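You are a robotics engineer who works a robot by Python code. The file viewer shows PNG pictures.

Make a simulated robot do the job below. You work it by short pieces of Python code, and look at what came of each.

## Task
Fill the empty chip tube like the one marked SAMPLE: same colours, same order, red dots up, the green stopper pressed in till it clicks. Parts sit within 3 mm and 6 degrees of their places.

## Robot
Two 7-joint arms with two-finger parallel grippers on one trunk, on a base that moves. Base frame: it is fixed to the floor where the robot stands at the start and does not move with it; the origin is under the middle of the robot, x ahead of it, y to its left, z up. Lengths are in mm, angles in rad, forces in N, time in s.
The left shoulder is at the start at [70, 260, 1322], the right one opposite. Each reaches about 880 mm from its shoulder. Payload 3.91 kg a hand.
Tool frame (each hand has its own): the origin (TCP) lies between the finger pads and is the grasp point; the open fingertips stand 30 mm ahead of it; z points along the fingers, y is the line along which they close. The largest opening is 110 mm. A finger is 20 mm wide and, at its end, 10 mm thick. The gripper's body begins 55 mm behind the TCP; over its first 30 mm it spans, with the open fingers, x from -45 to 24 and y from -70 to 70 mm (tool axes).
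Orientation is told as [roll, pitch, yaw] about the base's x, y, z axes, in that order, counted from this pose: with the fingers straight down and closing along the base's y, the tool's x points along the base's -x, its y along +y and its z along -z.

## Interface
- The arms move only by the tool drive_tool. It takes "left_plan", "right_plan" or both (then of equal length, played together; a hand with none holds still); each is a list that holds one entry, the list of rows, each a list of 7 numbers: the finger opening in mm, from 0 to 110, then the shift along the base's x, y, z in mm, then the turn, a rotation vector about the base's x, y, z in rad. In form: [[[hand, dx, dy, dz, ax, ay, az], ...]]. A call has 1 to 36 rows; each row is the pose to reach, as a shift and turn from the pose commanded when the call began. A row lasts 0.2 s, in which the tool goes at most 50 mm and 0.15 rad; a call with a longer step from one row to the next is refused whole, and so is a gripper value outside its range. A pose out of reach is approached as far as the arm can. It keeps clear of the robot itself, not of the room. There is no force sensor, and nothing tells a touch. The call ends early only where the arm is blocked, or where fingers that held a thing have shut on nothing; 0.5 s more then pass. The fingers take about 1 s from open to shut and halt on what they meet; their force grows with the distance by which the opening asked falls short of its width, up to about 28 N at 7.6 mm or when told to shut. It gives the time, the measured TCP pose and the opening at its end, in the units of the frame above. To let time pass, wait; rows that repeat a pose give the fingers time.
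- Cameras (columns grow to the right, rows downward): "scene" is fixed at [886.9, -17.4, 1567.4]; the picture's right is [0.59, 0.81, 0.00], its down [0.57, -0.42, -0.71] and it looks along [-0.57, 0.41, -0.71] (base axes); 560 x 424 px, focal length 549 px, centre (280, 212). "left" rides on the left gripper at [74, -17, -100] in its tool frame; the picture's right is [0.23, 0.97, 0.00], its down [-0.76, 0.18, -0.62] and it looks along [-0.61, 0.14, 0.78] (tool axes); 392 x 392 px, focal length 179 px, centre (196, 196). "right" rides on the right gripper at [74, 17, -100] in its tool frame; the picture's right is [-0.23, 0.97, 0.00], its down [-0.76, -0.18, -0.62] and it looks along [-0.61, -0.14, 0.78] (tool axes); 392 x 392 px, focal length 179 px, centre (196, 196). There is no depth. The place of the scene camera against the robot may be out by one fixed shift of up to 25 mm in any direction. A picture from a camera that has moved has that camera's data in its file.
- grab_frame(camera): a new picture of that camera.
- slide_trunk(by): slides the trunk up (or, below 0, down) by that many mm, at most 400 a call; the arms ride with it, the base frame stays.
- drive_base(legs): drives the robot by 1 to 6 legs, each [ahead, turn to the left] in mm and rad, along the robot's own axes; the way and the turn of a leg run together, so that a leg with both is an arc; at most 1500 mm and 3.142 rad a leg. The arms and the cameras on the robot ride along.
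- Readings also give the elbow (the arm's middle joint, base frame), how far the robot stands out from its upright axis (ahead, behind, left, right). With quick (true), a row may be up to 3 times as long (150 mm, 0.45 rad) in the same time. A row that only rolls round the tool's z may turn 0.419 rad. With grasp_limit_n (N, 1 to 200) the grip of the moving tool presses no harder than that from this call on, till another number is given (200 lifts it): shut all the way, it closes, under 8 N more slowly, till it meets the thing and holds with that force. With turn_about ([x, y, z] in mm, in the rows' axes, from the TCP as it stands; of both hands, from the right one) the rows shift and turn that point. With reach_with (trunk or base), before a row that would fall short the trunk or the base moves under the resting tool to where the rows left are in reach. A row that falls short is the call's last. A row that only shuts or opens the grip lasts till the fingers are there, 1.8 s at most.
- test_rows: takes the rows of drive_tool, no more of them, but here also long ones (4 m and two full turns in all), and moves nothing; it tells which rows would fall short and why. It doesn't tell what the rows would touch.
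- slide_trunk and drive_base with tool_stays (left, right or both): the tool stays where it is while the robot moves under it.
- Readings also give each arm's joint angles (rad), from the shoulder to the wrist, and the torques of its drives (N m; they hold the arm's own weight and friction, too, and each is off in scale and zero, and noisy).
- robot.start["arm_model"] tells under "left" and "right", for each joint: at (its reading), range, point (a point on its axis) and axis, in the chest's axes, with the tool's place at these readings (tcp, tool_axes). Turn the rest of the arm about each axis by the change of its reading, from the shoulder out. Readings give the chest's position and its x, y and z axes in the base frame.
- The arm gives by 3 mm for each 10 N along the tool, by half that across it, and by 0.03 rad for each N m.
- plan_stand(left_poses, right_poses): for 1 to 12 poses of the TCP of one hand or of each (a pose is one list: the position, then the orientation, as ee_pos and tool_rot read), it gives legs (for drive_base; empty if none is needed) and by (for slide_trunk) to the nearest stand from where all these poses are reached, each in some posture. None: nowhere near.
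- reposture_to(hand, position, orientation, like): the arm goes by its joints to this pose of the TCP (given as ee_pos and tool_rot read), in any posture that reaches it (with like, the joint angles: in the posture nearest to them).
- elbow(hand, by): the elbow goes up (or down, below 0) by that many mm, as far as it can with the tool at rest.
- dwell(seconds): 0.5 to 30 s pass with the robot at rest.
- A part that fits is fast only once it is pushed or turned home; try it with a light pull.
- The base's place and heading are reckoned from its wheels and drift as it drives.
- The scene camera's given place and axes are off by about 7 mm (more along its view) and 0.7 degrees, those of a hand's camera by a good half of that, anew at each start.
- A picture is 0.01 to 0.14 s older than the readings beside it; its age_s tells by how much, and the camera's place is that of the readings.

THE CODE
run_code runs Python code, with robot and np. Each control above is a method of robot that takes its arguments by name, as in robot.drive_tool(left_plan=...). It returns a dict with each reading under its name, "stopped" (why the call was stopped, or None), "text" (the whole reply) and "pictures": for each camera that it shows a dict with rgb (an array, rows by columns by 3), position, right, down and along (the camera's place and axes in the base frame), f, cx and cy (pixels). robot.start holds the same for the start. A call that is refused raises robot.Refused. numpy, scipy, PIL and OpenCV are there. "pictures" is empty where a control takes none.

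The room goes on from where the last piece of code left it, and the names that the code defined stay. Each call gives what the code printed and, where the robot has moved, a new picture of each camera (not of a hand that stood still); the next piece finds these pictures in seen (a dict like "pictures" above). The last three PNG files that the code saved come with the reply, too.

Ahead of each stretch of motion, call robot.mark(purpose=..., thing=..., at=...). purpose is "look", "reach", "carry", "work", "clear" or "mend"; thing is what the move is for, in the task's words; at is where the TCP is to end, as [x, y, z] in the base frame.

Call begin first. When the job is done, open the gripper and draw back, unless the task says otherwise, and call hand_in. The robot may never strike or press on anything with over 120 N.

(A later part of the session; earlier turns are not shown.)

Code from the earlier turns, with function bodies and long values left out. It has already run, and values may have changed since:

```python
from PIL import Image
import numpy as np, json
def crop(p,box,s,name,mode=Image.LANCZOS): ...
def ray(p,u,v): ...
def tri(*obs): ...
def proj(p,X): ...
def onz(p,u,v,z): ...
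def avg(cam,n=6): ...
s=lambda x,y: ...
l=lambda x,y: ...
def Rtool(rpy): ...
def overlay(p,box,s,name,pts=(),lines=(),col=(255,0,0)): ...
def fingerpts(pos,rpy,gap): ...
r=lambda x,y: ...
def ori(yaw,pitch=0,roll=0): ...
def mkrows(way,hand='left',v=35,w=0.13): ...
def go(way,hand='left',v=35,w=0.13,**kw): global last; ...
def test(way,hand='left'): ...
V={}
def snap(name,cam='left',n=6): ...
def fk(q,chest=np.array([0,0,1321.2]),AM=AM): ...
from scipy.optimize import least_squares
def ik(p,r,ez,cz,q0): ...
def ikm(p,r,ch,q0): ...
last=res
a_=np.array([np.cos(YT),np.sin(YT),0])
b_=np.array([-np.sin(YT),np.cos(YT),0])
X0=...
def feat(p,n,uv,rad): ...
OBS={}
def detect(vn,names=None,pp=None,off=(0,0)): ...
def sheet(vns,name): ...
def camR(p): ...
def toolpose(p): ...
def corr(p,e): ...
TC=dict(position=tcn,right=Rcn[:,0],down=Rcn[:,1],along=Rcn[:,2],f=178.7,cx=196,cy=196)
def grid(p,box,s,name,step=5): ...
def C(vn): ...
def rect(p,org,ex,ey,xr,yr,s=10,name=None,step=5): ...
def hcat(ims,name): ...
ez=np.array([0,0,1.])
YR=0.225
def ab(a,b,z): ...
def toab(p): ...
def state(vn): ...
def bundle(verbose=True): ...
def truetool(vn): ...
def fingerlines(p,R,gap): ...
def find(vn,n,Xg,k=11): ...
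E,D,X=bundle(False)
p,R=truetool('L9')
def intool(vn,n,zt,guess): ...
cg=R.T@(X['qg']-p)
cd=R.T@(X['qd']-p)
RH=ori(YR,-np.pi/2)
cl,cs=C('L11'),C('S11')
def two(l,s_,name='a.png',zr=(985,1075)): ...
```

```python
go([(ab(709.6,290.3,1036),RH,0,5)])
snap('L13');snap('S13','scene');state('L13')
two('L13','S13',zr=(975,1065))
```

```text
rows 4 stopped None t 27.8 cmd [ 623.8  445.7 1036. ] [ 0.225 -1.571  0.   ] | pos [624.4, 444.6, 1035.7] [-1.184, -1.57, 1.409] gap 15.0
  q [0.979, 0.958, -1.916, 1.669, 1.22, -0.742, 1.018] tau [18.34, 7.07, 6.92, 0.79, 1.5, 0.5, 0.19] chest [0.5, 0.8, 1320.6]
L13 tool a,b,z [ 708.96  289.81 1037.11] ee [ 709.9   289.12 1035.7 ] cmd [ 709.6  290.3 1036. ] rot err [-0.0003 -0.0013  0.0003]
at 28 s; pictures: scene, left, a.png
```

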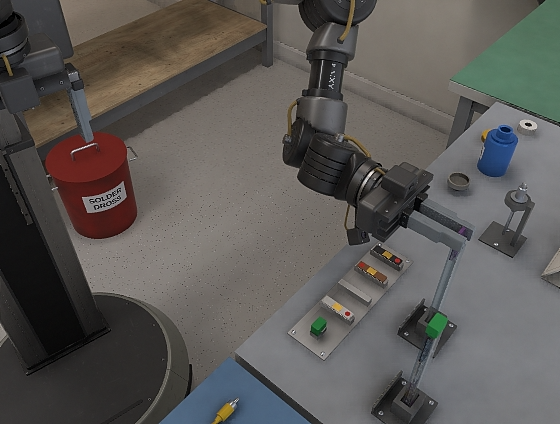

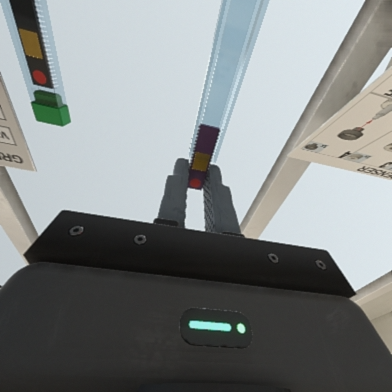

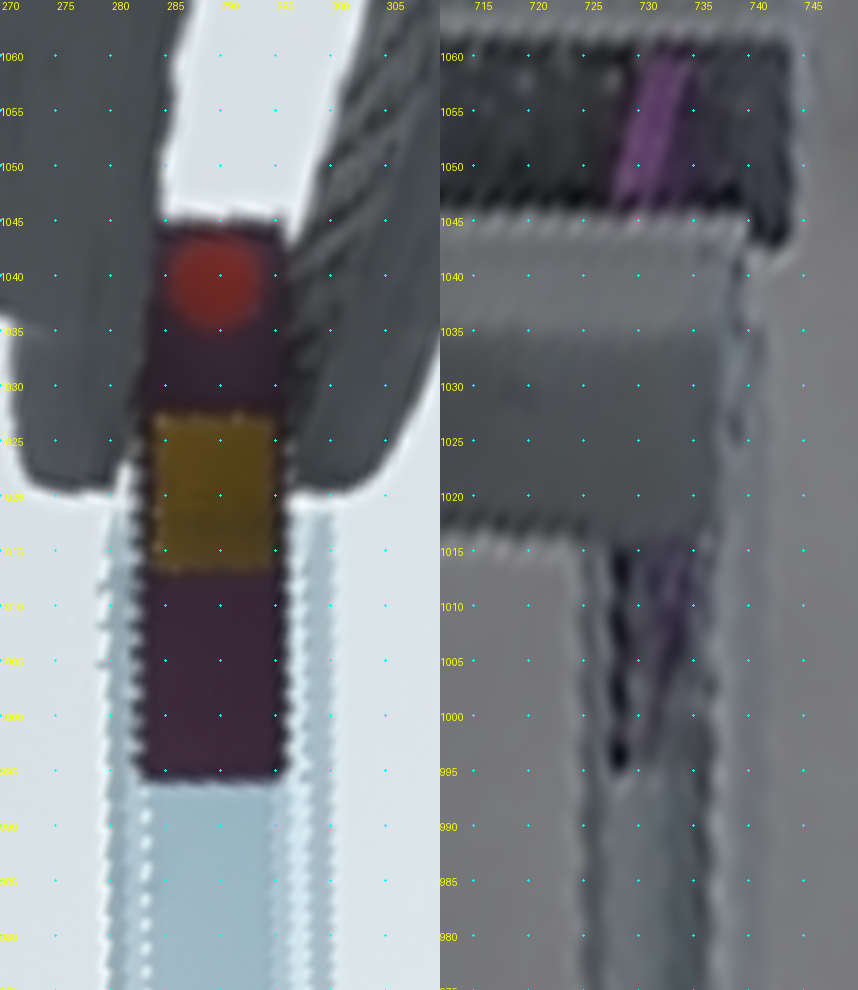

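```python
robot.mark(purpose='clear',thing='purple chip',at=list(ab(685,287,1045)))
go([(ab(709.6,290.3,1036),RH,32)])
snap('L14',n=2);snap('S14','scene',n=3)
two('L14','S14',zr=(975,1065))
px=V['L14']['rgb'][130:150,202:212].mean();print('brightness where the chip was',px)
if px>130:
    robot.mark(purpose='reach',thing='white chip',at=list(ab(621.3,223.2,856.5)))
    go([(ab(685,287,1043),ori(YR,-1.4),32),(ab(635,245,975),ori(YR,-0.5),32),(ab(621.3,223.2,880),ori(YR),32)])
    snap('L15');snap('S15','scene');state('L15')
    crop(V['S15'],(390,230,480,340),8,'b.png')
```

```text
rows 1 stopped None t 28.3 cmd [ 623.8  445.7 1036. ] [ 0.225 -1.571  0.   ] | pos [625.1, 445.0, 1035.7] [-1.011, -1.57, 1.236] gap 31.7
  q [0.979, 0.958, -1.916, 1.67, 1.222, -0.744, 1.016] tau [17.79, 6.58, 6.85, 0.59, 1.6, 0.58, 0.21] chest [0.4, 0.7, 1320.6]
brightness where the chip was 171.35166666666666
rows 13 stopped None t 32.4 cmd [553.3 360.1 880. ] [0.    0.    0.225] | pos [553.3, 360.9, 878.8] [0.0, -0.001, 0.224] gap 31.7
  q [1.276, 0.688, -1.67, 1.304, -1.234, -0.145, 2.396] tau [24.67, 2.25, 7.0, -0.1, -0.11, 0.09, 0.21] chest [-1.1, 1.8, 1319.5]
L15 tool a,b,z [621.89 224.34 878.9 ] ee [621.46 224.01 878.8 ] cmd [621.3 223.2 880. ] rot err [-0.0002 -0.0015 -0.0004]
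at 32 s; pictures: scene, left, a.png, b.png
```

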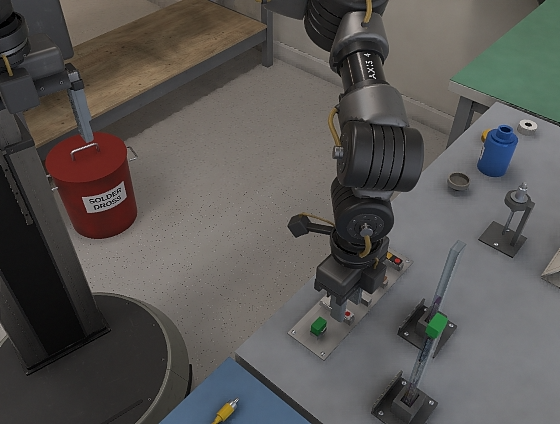

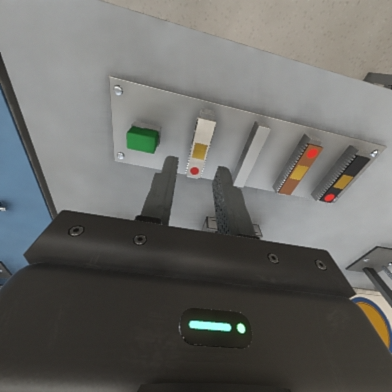

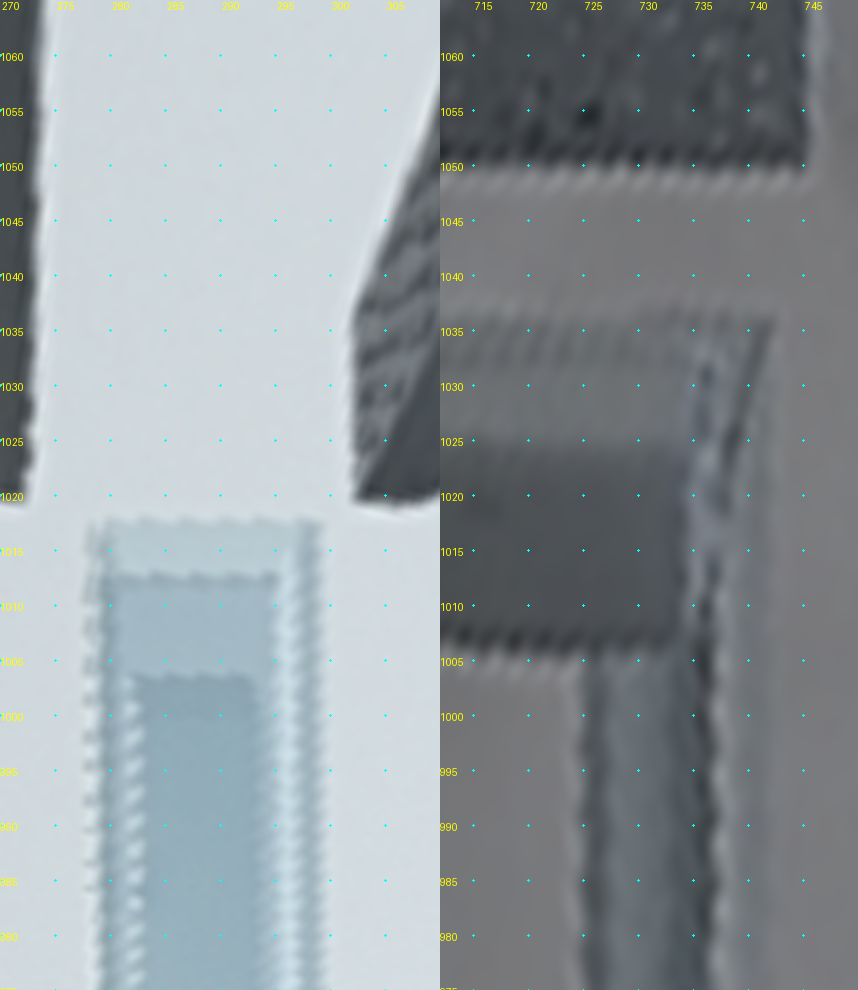

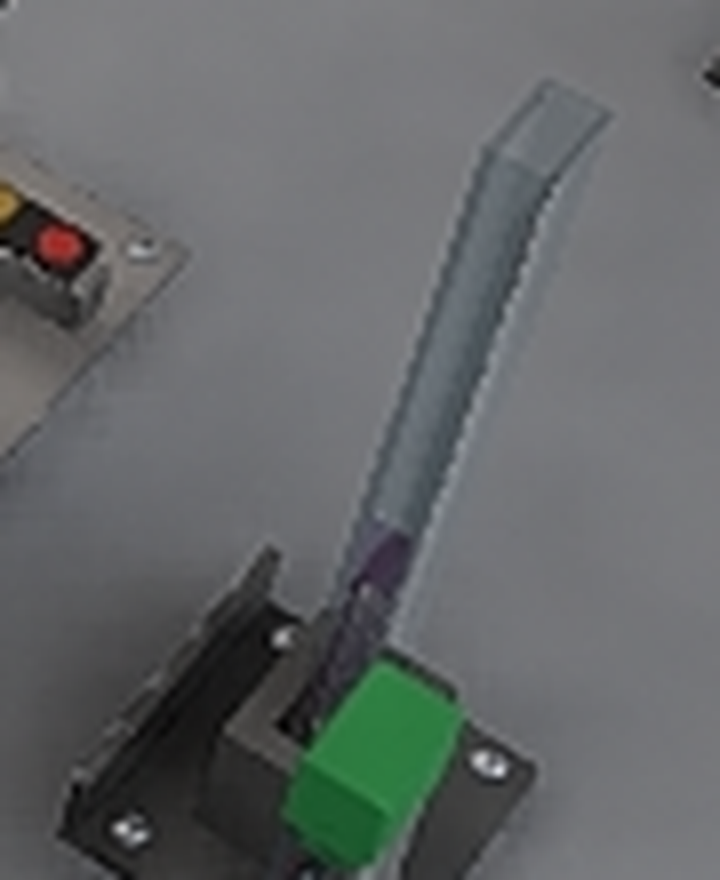

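```python
def pnp(vn,names):
    detect(vn,names,corr(V[vn],E['left']));o=OBS.pop(vn)
    f=lambda d:np.r_[((proj(corr(V[vn],E['left']+d),np.array([X[n] for n in o]))-np.array(list(o.values())))/.2).ravel(),d[:3]/1,d[3:]/.002]
    s_=least_squares(f,np.zeros(6),loss='soft_l1',x_scale=[1,1,1,.005,.005,.005]);D[vn]=s_.x
    print(vn,'true tool',toab(truetool(vn)[0]),'res',np.abs(s_.fun).max().round(1))
pnp('L15',['wd','wg','bd','kd'])
G=ab(621.3,223.0,856.5)
go([(ab(621.3,223.0,866),None,32),(G,None,32,10),(G,None,0)],grasp_limit_n=14)
snap('L16');pnp('L16',['bd','kd','bg','kg']);p,R=truetool('L16');cg=R.T@(X['wg']-p);cd=R.T@(X['wd']-p);print(cg,cd,intool('L16','wd',cg[2],cd))
if 13<last['left_finger_gap']<17:
    robot.mark(purpose='carry',thing='white chip',at=list(ab(709.7,290.4,1036)))
    go([(ab(621.3,223,878),None,0,12),(ab(632,250,1000),ori(YR,-0.5),0),(ab(675,283,1078),ori(YR,-1.15),0),(ab(700,289.5,1076),ori(YR,-1.47),0),(ab(709.7,290.4,1065),RH,0,12)])
    snap('L17');snap('S17','scene');state('L17');print(intool('L17','wd',cg[2],cd))
    two('L17','S17',zr=(990,1080))
```

```text
L15 true tool [620.6  223.54 878.96] res 1.5
rows 3 stopped None t 34.5 cmd [553.4 359.9 856.5] [0.    0.    0.225] | pos [554.0, 359.0, 855.3] [0.0, 0.001, 0.224] gap 15.1
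  q [1.237, 0.665, -1.677, 1.248, -1.194, -0.148, 2.361] tau [24.23, 2.68, 6.74, -0.74, -0.09, 0.13, 0.17] chest [0.0, -0.6, 1319.4]
L16 true tool [620.97 222.74 855.86] res 0.7
[14.94591075  0.44791337 16.61262507] [-4.5131376   0.54212288 16.38697896] [-4.58  0.09 16.61]
rows 16 stopped None t 38.1 cmd [ 623.9  445.8 1065. ] [ 0.225 -1.571  0.   ] | pos [624.8, 444.8, 1065.0] [-0.738, -1.568, 0.967] gap 15.0
  q [0.929, 1.011, -1.749, 1.761, 1.14, -0.742, 0.944] tau [17.01, 7.27, 7.57, 1.28, 1.62, 0.58, 0.17] chest [1.1, 0.5, 1320.8]
L17 tool a,b,z [ 709.56  289.48 1065.94] ee [ 710.33  289.23 1065.  ] cmd [ 709.7  290.4 1065. ] rot err [-0.0016  0.002   0.0027]
[-4.5   0.04 16.61]
at 38 s; pictures: scene, left, a.png
```

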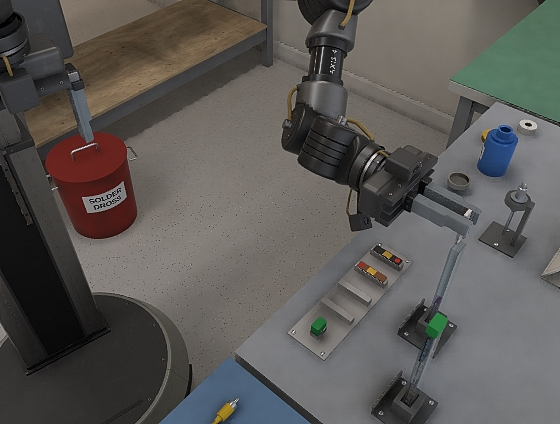

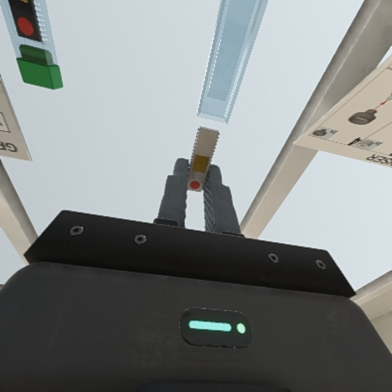

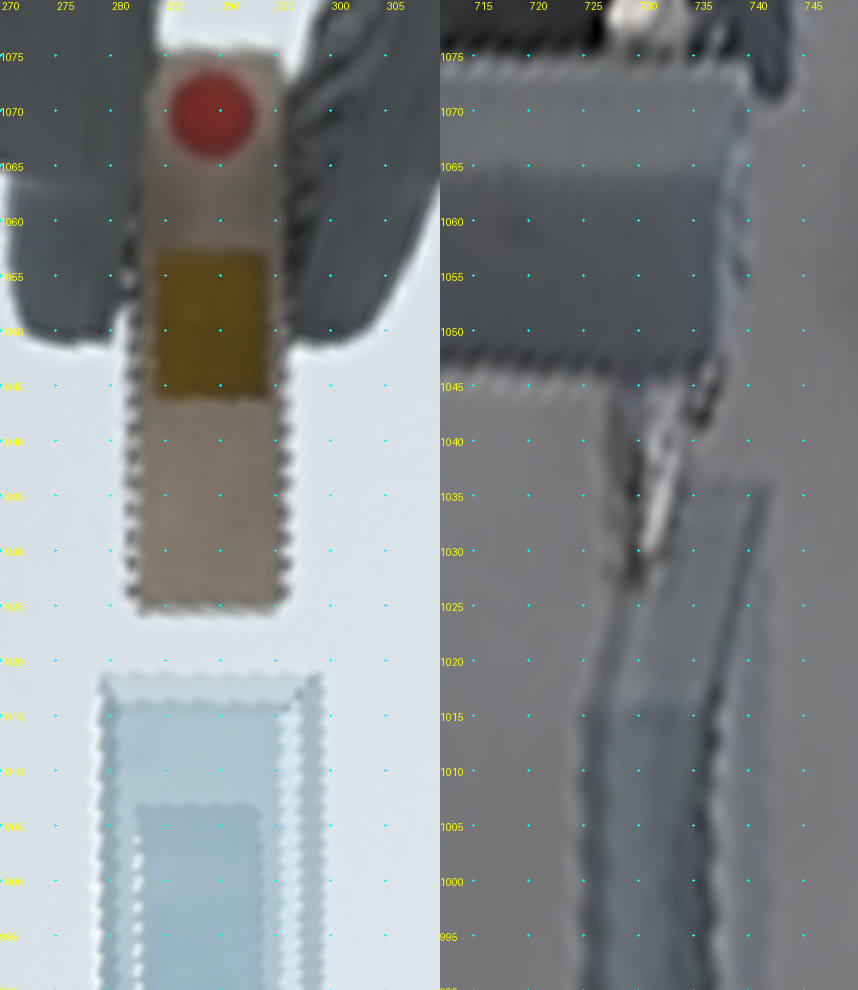

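```python
go([(ab(709.7,290.4,1055),RH,0,4),(ab(709.7,290.5,1035),RH,0,5)])
snap('L18');snap('S18','scene');state('L18');print(intool('L18','wd',cg[2],cd))
two('L18','S18',zr=(975,1065))
```

```text
rows 8 stopped None t 40.4 cmd [ 623.9  445.9 1035. ] [ 0.225 -1.571  0.   ] | pos [623.9, 447.2, 1034.1] [-0.667, -1.568, 0.895] gap 15.0
  q [0.873, 0.97, -1.747, 1.679, 1.159, -0.702, 0.976] tau [17.25, 7.47, 7.05, 1.1, 1.69, 0.7, 0.26] chest [1.0, 0.6, 1320.7]
L18 tool a,b,z [ 708.34  291.57 1035.52] ee [ 710.01  291.77 1034.1 ] cmd [ 709.7  290.5 1035. ] rot err [-0.0026 -0.0003  0.0025]
[-6.95  0.05 16.61]
at 40 s; pictures: scene, left, a.png
```

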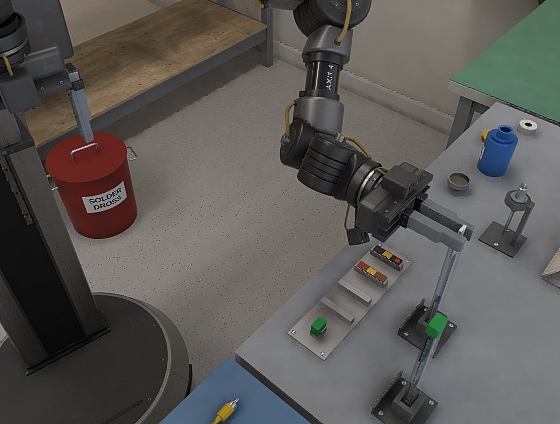

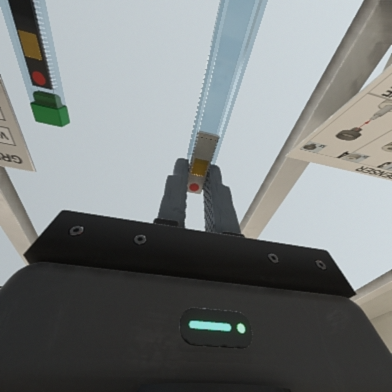

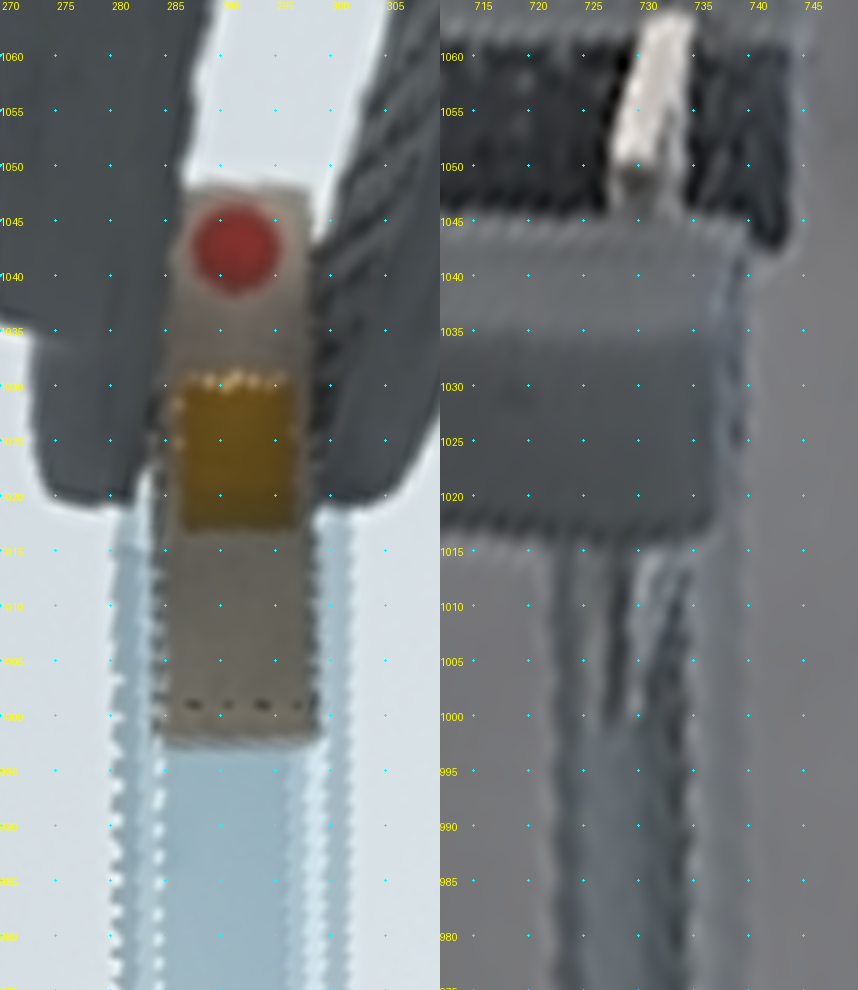

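```python
snap('S18b','scene',12);snap('L18b','left',12)
def enh(p,lo,hi):
    o=dict(p);o['rgb']=np.clip((p['rgb'].astype(float)-lo)*255/(hi-lo),0,255).astype(np.uint8);return o
def cr(p,box,s): 
    im=Image.fromarray(p['rgb']).crop(box);return im.resize((im.width*s,im.height*s),Image.BICUBIC)
hcat([cr(enh(V[v],50,170),(435,215,478,290),12) for v in ('S13','S17','S18b')],'a.png')
hcat([cr(V[v],(180,110,235,200),9) for v in ('L14','L17','L18b')],'b.png')
hcat([rect(enh(C(v),50,170),282*b_,a_,ez,(712,750),(840,1070),5,step=10) for v in ('S13','S17','S18b')],'c.png')
```

```text
at 40 s; pictures: a.png, b.png, c.png
```

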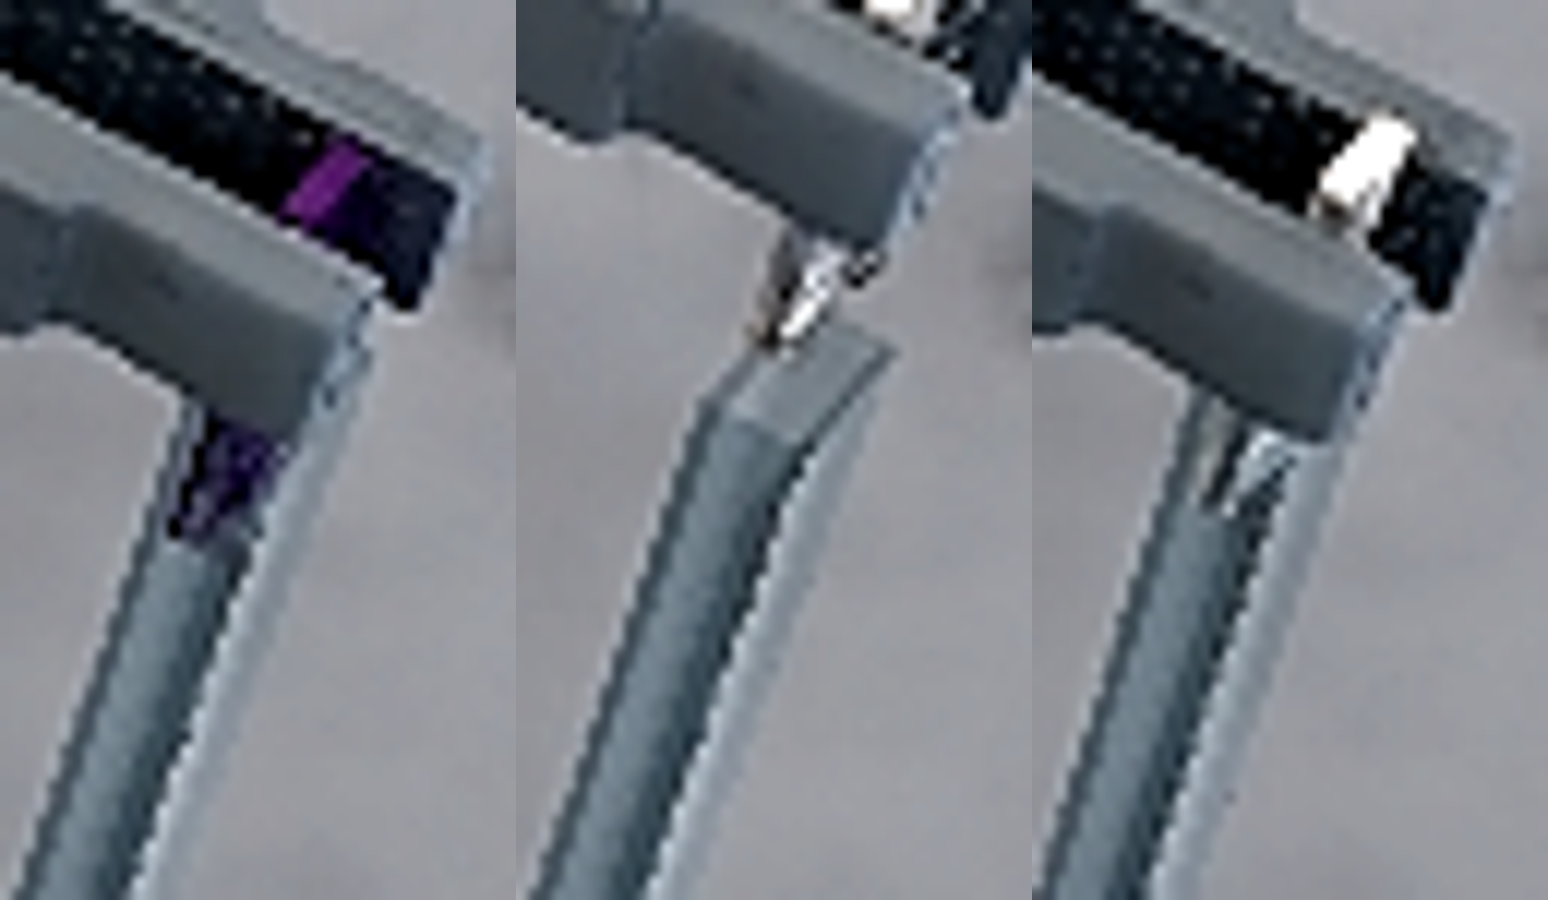

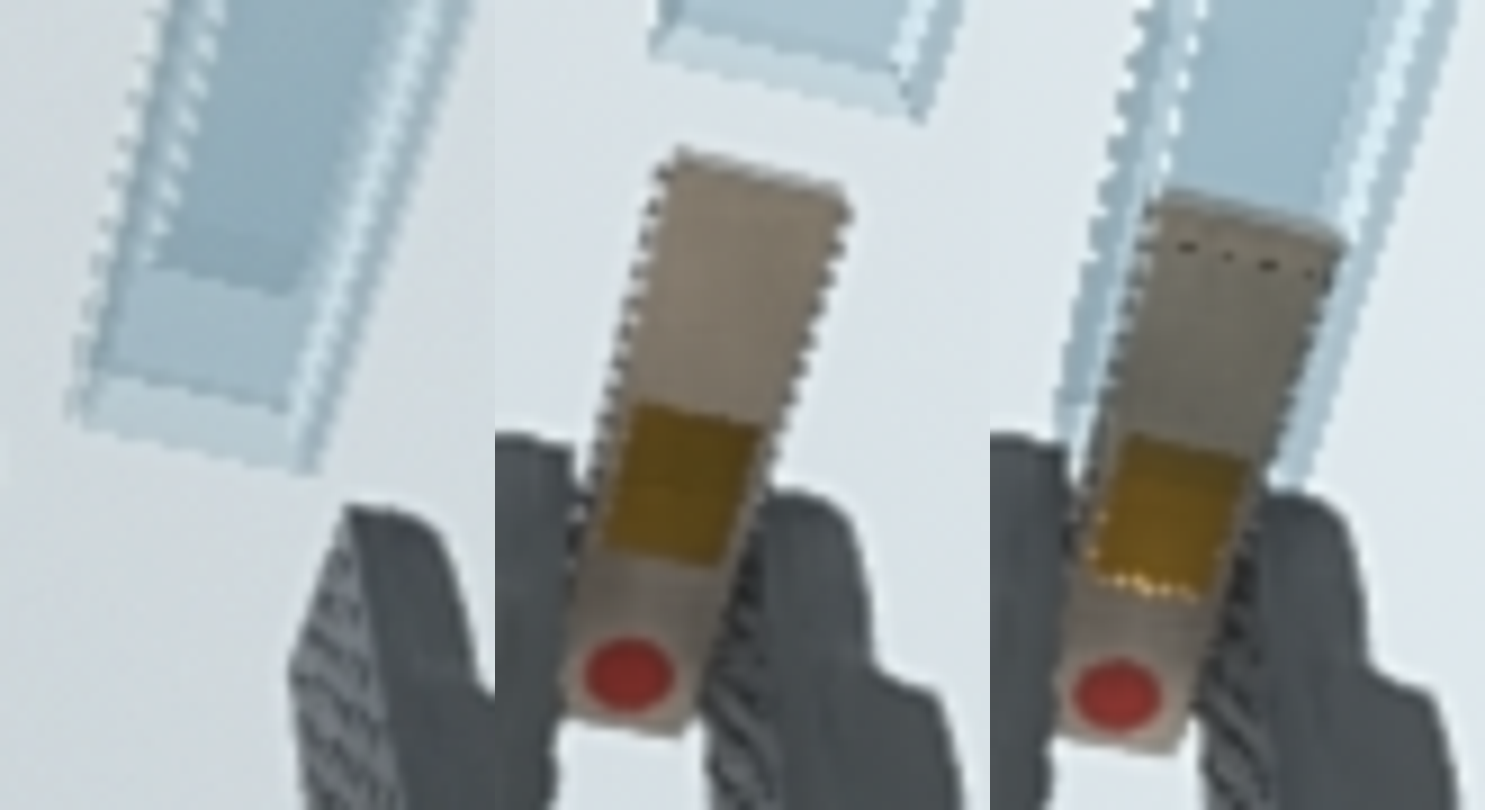

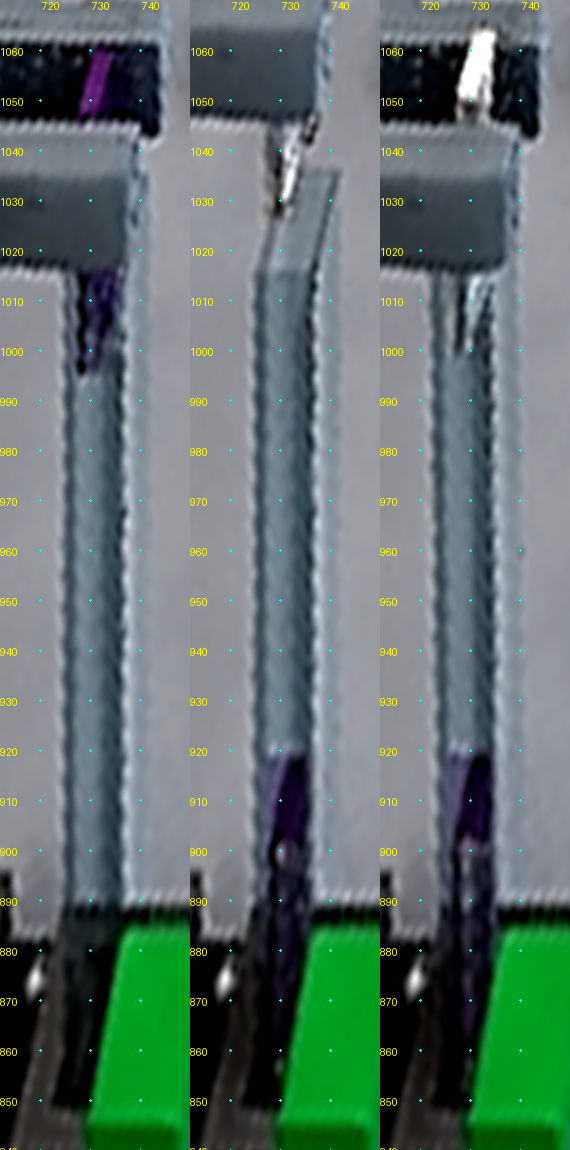

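```python
robot.mark(purpose='clear',thing='white chip',at=list(ab(685,293,1045)))
go([(ab(709.7,290.5,1035),RH,32)])
snap('L19');snap('S19','scene')
two('L19','S19',zr=(975,1065))
hcat([rect(enh(C(v),50,170),282*b_,a_,ez,(712,750),(840,1070),5,step=10) for v in ('S17','S18b','S19')],'c.png')
```

```text
rows 1 stopped None t 41.2 cmd [ 623.9  445.9 1035. ] [ 0.225 -1.571  0.   ] | pos [623.6, 446.8, 1034.6] [-0.95, -1.57, 1.178] gap 31.9
  q [0.873, 0.97, -1.747, 1.677, 1.162, -0.7, 0.974] tau [17.83, 8.35, 7.11, 1.1, 1.53, 0.6, 0.24] chest [0.8, 0.3, 1320.8]
at 42 s; pictures: scene, left, a.png, c.png
```

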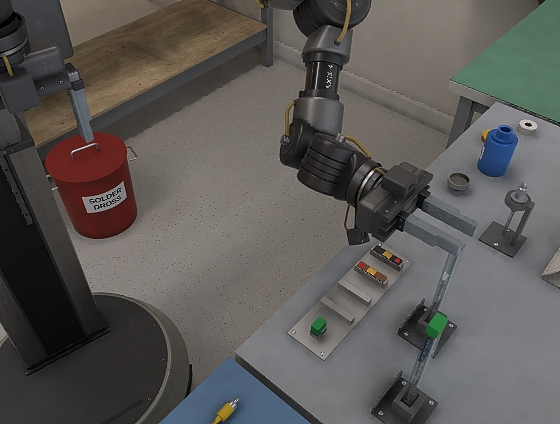

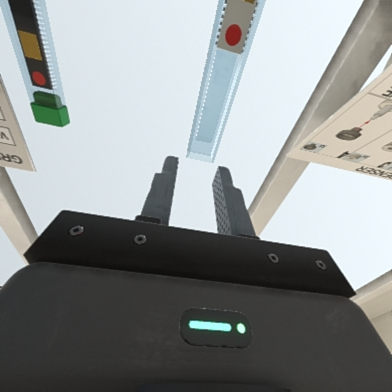

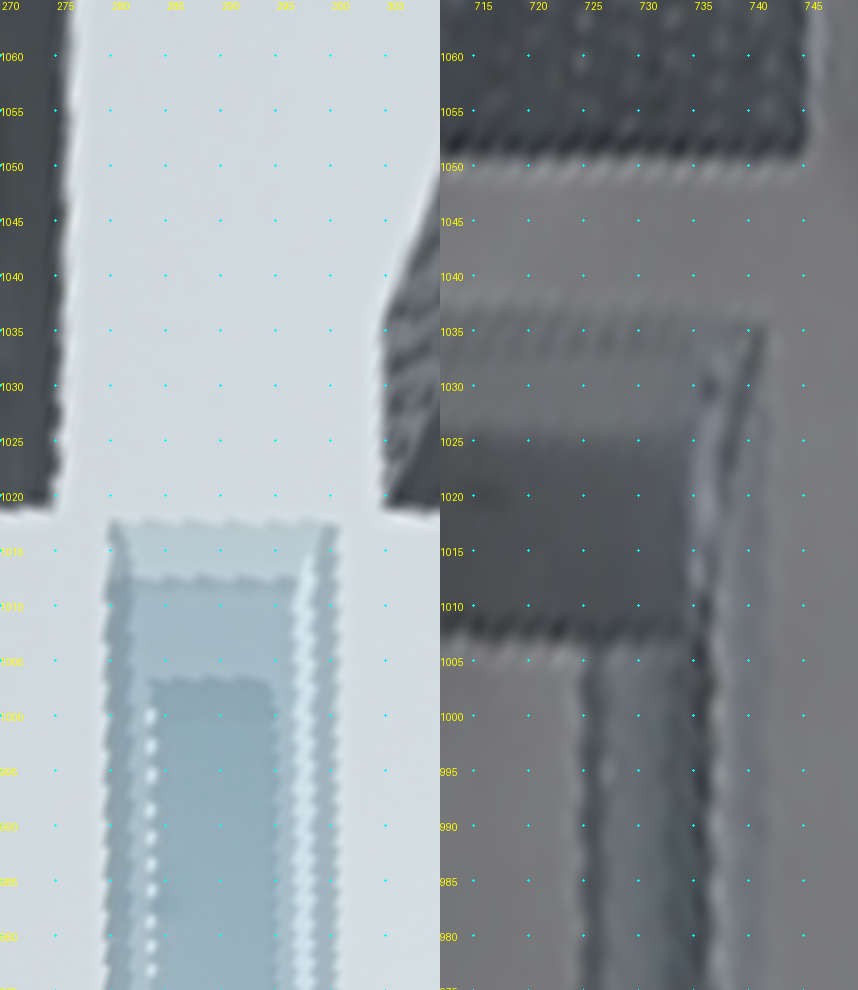

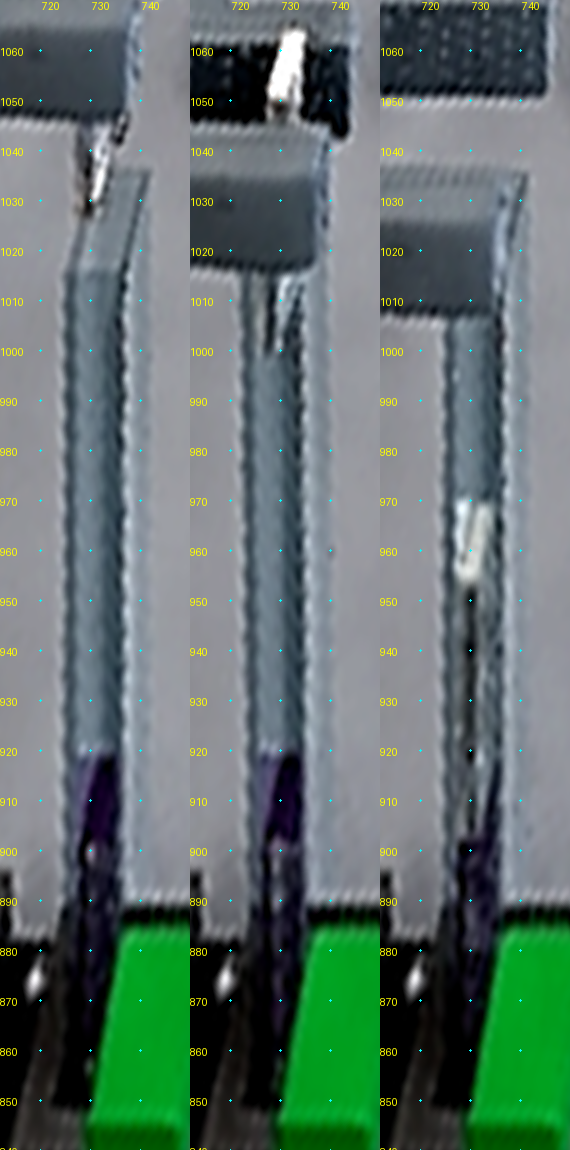

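```python
G=ab(622.5,363.6,856.5)
robot.mark(purpose='reach',thing='black chip',at=list(G))
go([(ab(685,295,1043),ori(YR,-1.4),32),(ab(635,342,975),ori(YR,-0.5),32),(ab(622.5,363.6,885),ori(YR),32),(G,None,32,12)])
snap('L20');pnp('L20',['bd','kd','bg','kg']);p,R=truetool('L20');cg=R.T@(X['kg']-p);cd=R.T@(X['kd']-p);print(cg,cd)
if abs(cg[1])<1.5 and 13<cg[0]<18 and 14<cg[2]<20:
    go([(G,None,0)],grasp_limit_n=14)
    snap('L21');print(intool('L21','kd',cg[2],cd))
    if 13<last['left_finger_gap']<17:
        A=727.4-cg[2]
        robot.mark(purpose='carry',thing='black chip',at=list(ab(A,290.4,1036)))
        go([(ab(622.5,363.6,878),None,0,12),(ab(632,332,1000),ori(YR,-0.5),0),(ab(675,298,1078),ori(YR,-1.15),0),(ab(700,291.5,1076),ori(YR,-1.47),0),(ab(A,290.4,1065),RH,0,12)])
        snap('L22');snap('S22','scene');state('L22');print(intool('L22','kd',cg[2],cd))
        two('L22','S22',zr=(990,1080))
```

```text
rows 16 stopped None t 45.2 cmd [522.2 497.  856.5] [0.    0.    0.225] | pos [521.2, 497.2, 856.6] [0.0, 0.003, 0.229] gap 31.9
  q [1.215, 0.888, -1.682, 1.166, -1.126, -0.054, 2.077] tau [21.22, 4.58, 6.56, -0.89, 0.01, 0.12, 0.19] chest [-0.3, 1.0, 1320.1]
L20 true tool [622.54 363.42 856.4 ] res 1.4
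[15.26427303  0.39190814 17.42178738] [-4.09237965  0.33077278 17.15846873]
rows 1 stopped None t 46.4 cmd [522.2 497.  856.5] [0.    0.    0.225] | pos [521.4, 496.7, 857.0] [0.0, 0.003, 0.227] gap 15.0
  q [1.215, 0.887, -1.681, 1.164, -1.127, -0.052, 2.075] tau [21.67, 5.17, 6.41, -0.74, -0.08, 0.03, 0.24] chest [-0.3, 0.7, 1320.1]
[-3.92  0.09 17.42]
rows 16 stopped None t 50.0 cmd [ 624.2  445.9 1065. ] [ 0.225 -1.571  0.   ] | pos [625.1, 446.5, 1065.6] [1.526, -1.567, -1.3] gap 14.9
  q [0.923, 1.016, -1.735, 1.766, 1.133, -0.738, 0.937] tau [17.01, 7.45, 7.46, 1.09, 1.6, 0.63, 0.18] chest [0.8, 0.7, 1319.4]
L22 tool a,b,z [ 709.92  291.65 1066.46] ee [ 711.01  290.81 1065.6 ] cmd [ 709.98  290.4  1065.  ] rot err [0.0032 0.0007 0.0011]
[-3.87  0.06 17.42]
at 50 s; pictures: scene, left, a.png
```

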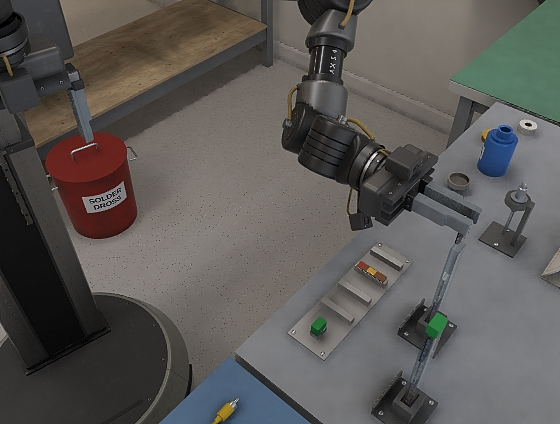

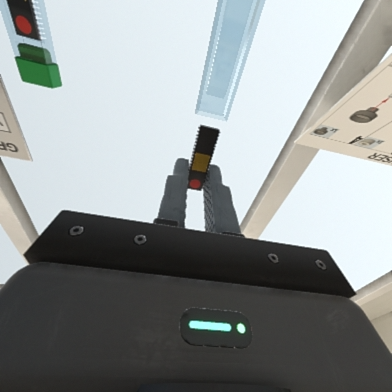

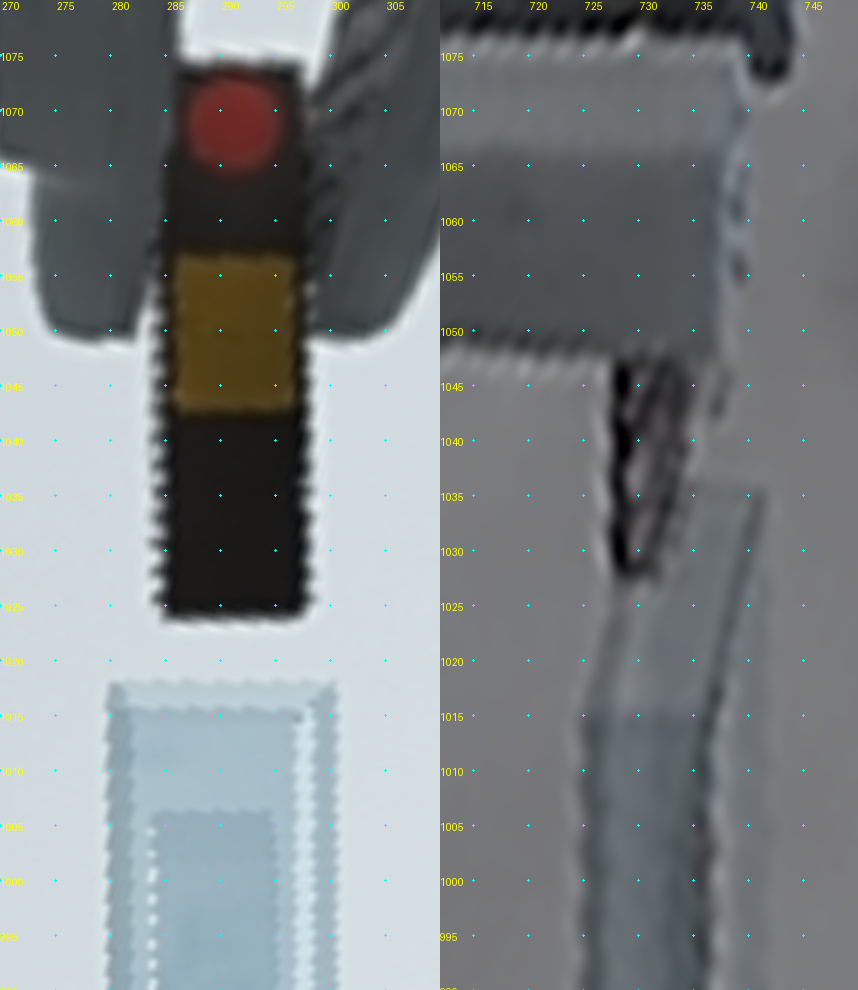

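```python
A=710.1
go([(ab(A,289.5,1062),RH,0),(ab(A,289.5,1054),RH,0,4)])
snap('L23');snap('S23','scene');state('L23');print(intool('L23','kd',cg[2],cd))
two('L23','S23')
```

```text
rows 3 stopped None t 50.9 cmd [ 624.5  445.  1054. ] [ 0.225 -1.571  0.   ] | pos [624.3, 445.1, 1053.8] [1.099, -1.568, -0.875] gap 14.9
  q [0.901, 0.997, -1.735, 1.735, 1.143, -0.724, 0.946] tau [17.42, 7.67, 7.32, 1.16, 1.59, 0.58, 0.16] chest [0.3, 0.7, 1319.4]
L23 tool a,b,z [ 710.75  289.8  1053.83] ee [ 709.91  289.63 1053.8 ] cmd [ 710.1  289.5 1054. ] rot err [0.0009 0.0011 0.0013]
[-3.88  0.05 17.42]
at 51 s; pictures: scene, left, a.png
```

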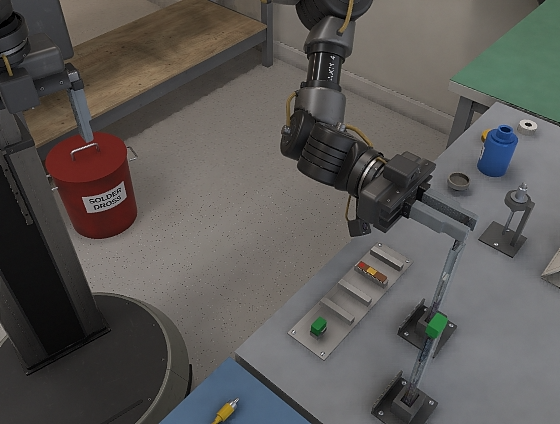

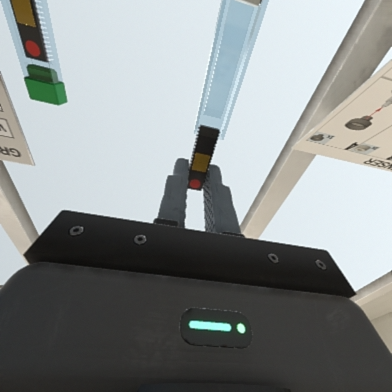

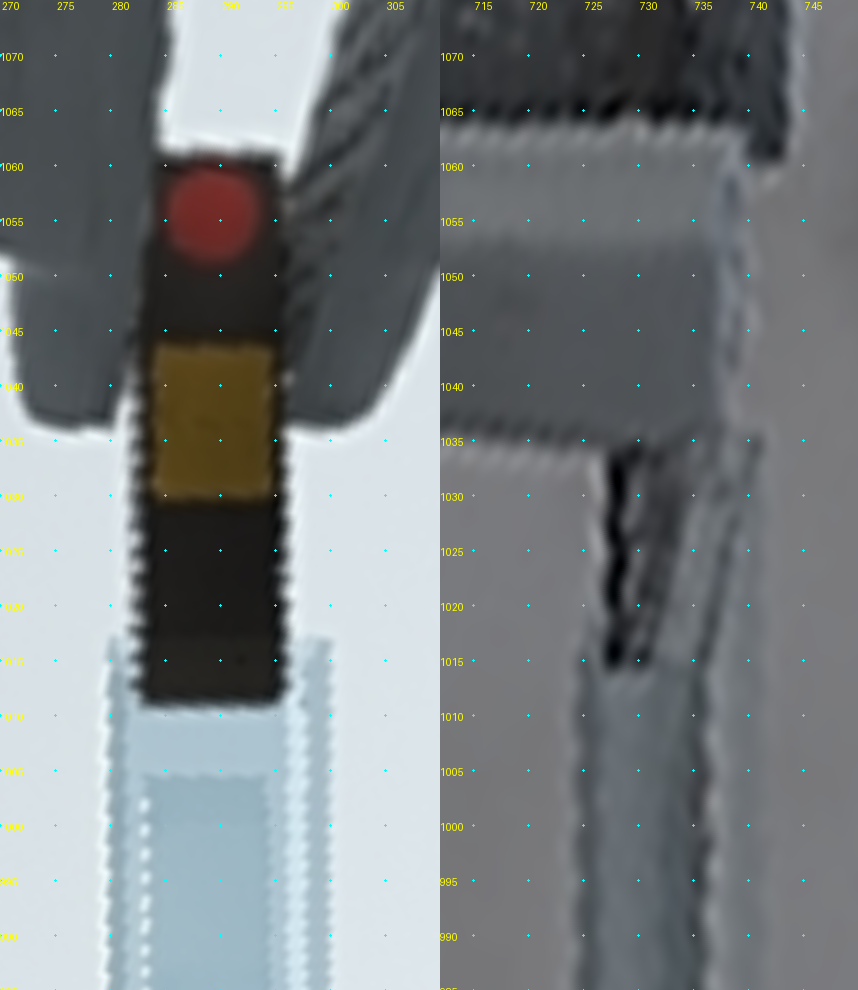

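```python
go([(ab(710.5,289.8,1050),RH,0),(ab(710.5,289.8,1036),RH,0,5)])
snap('L24');snap('S24','scene');it=intool('L24','kd',cg[2],cd);print(it)
two('L24','S24',zr=(975,1065))
if abs(it[0]+3.9)<1.5:
    robot.mark(purpose='clear',thing='black chip',at=list(ab(685,285,1045)))
    go([(ab(710.5,289.8,1036),RH,36)])
    snap('L25');snap('S25','scene')
hcat([rect(C(v),(0,0,846),a_,b_,(590,630),(155,195),9) for v in ('L3','L8','L15','S0')],'b.png')
hcat([cr(V['L9'],(30,105,105,165),7),cr(V['L3'],(160,185,200,230),9),cr(V['S0'],(303,310,335,345),12)],'c.png')
```

```text
rows 4 stopped None t 52.1 cmd [ 624.8  445.4 1036. ] [ 0.225 -1.571  0.   ] | pos [624.8, 445.0, 1034.3] [1.26, -1.567, -1.034] gap 14.9
  q [0.867, 0.972, -1.733, 1.682, 1.154, -0.696, 0.965] tau [17.15, 7.6, 7.3, 1.24, 1.65, 0.54, 0.18] chest [0.5, 0.7, 1319.4]
[-3.87  0.09 17.42]
rows 1 stopped None t 52.9 cmd [ 624.8  445.4 1036. ] [ 0.225 -1.571  0.   ] | pos [624.5, 444.7, 1034.8] [1.086, -1.567, -0.86] gap 35.8
  q [0.867, 0.972, -1.733, 1.684, 1.154, -0.698, 0.963] tau [17.11, 7.62, 7.1, 1.23, 1.66, 0.57, 0.15] chest [0.4, 0.7, 1319.4]
at 53 s; pictures: scene, left, a.png, b.png, c.png
```

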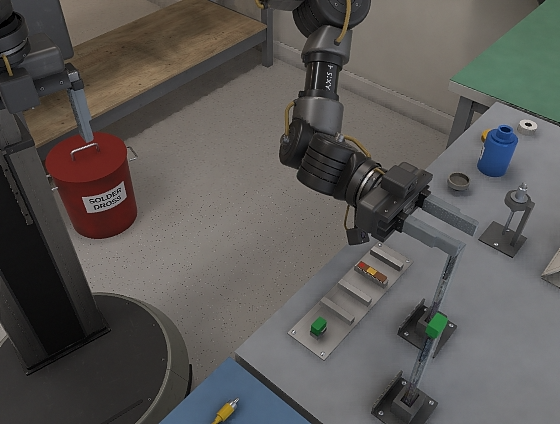

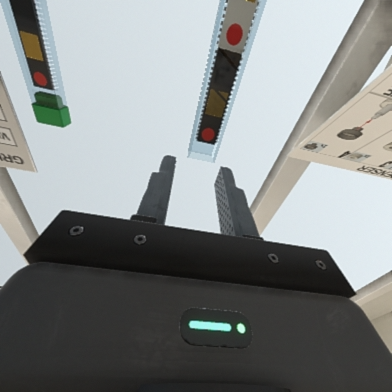

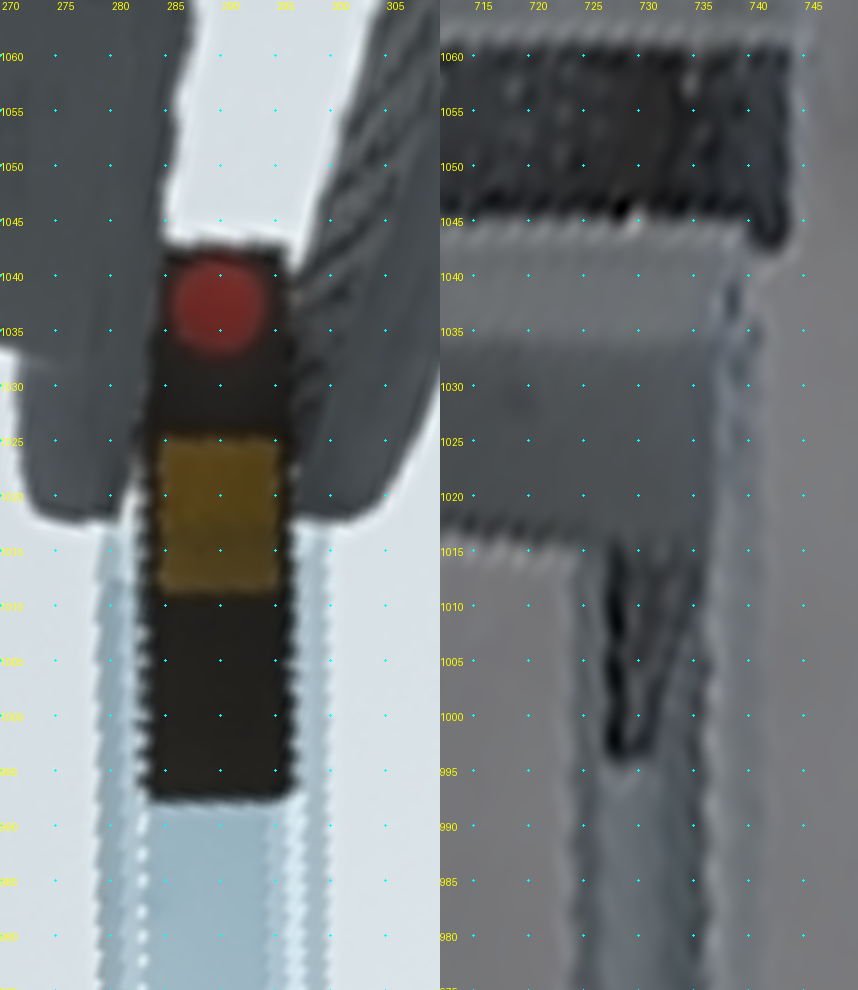

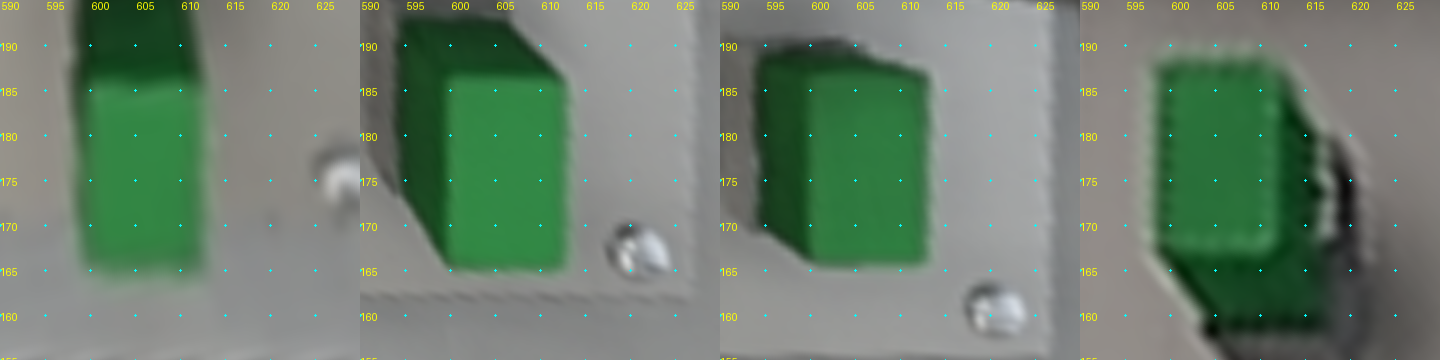

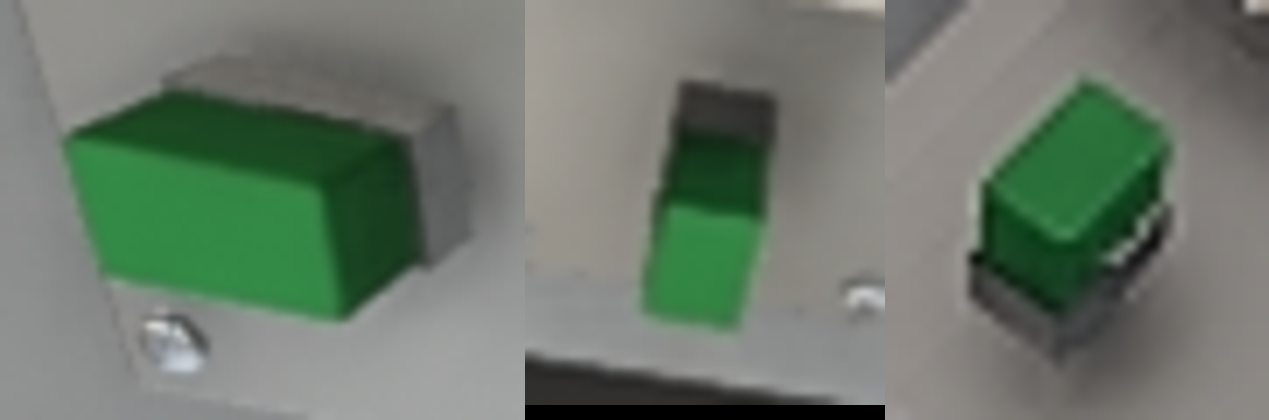

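```python
G=ab(605.7,176.8,866.3)
way=[(ab(685,283,1043),ori(YR,-1.4),36),(ab(622,205,980),ori(YR,-0.5),36),(ab(605.7,176.8,895),ori(YR),36),(G,None,36,12)]
test(way+[(ab(606,177,900),None,0),(ab(640,230,1040),None,0),(ab(700,275,1090),None,0),(ab(731,290,1075),None,0),(ab(731,290,1040),None,0)])
robot.mark(purpose='reach',thing='green stopper',at=list(G))
go(way)
snap('L26');snap('S26','scene');state('L26');pnp('L26',['bd','bg','t1'])
p,R=truetool('L26')
hcat([rect(C('L26'),(0,0,847.3),a_,b_,(585,630),(150,205),10),rect(C('S0'),(0,0,847.3),a_,b_,(585,630),(150,205),10)],'a.png')
hcat([cr(enh(V[v],50,170),(435,230,478,290),12) for v in ('S0','S26')],'b.png')
```

```text
every row is in reach
rows 16 stopped None t 56.9 cmd [548.8 311.3 866.3] [0.    0.    0.225] | pos [549.5, 312.1, 865.8] [-0.002, 0.0, 0.228] gap 35.8
  q [1.236, 0.611, -1.639, 1.321, -1.248, -0.199, 2.485] tau [24.59, 2.31, 7.21, 0.22, -0.07, 0.04, 0.26] chest [-0.0, 0.7, 1321.2]
L26 tool a,b,z [606.39 177.98 866.91] ee [606.54 177.39 865.8 ] cmd [605.7 176.8 866.3] rot err [-0.0013 -0.0008  0.0014]
L26 true tool [606.2  177.93 866.44] res 1.2
at 57 s; pictures: scene, left, a.png, b.png
```

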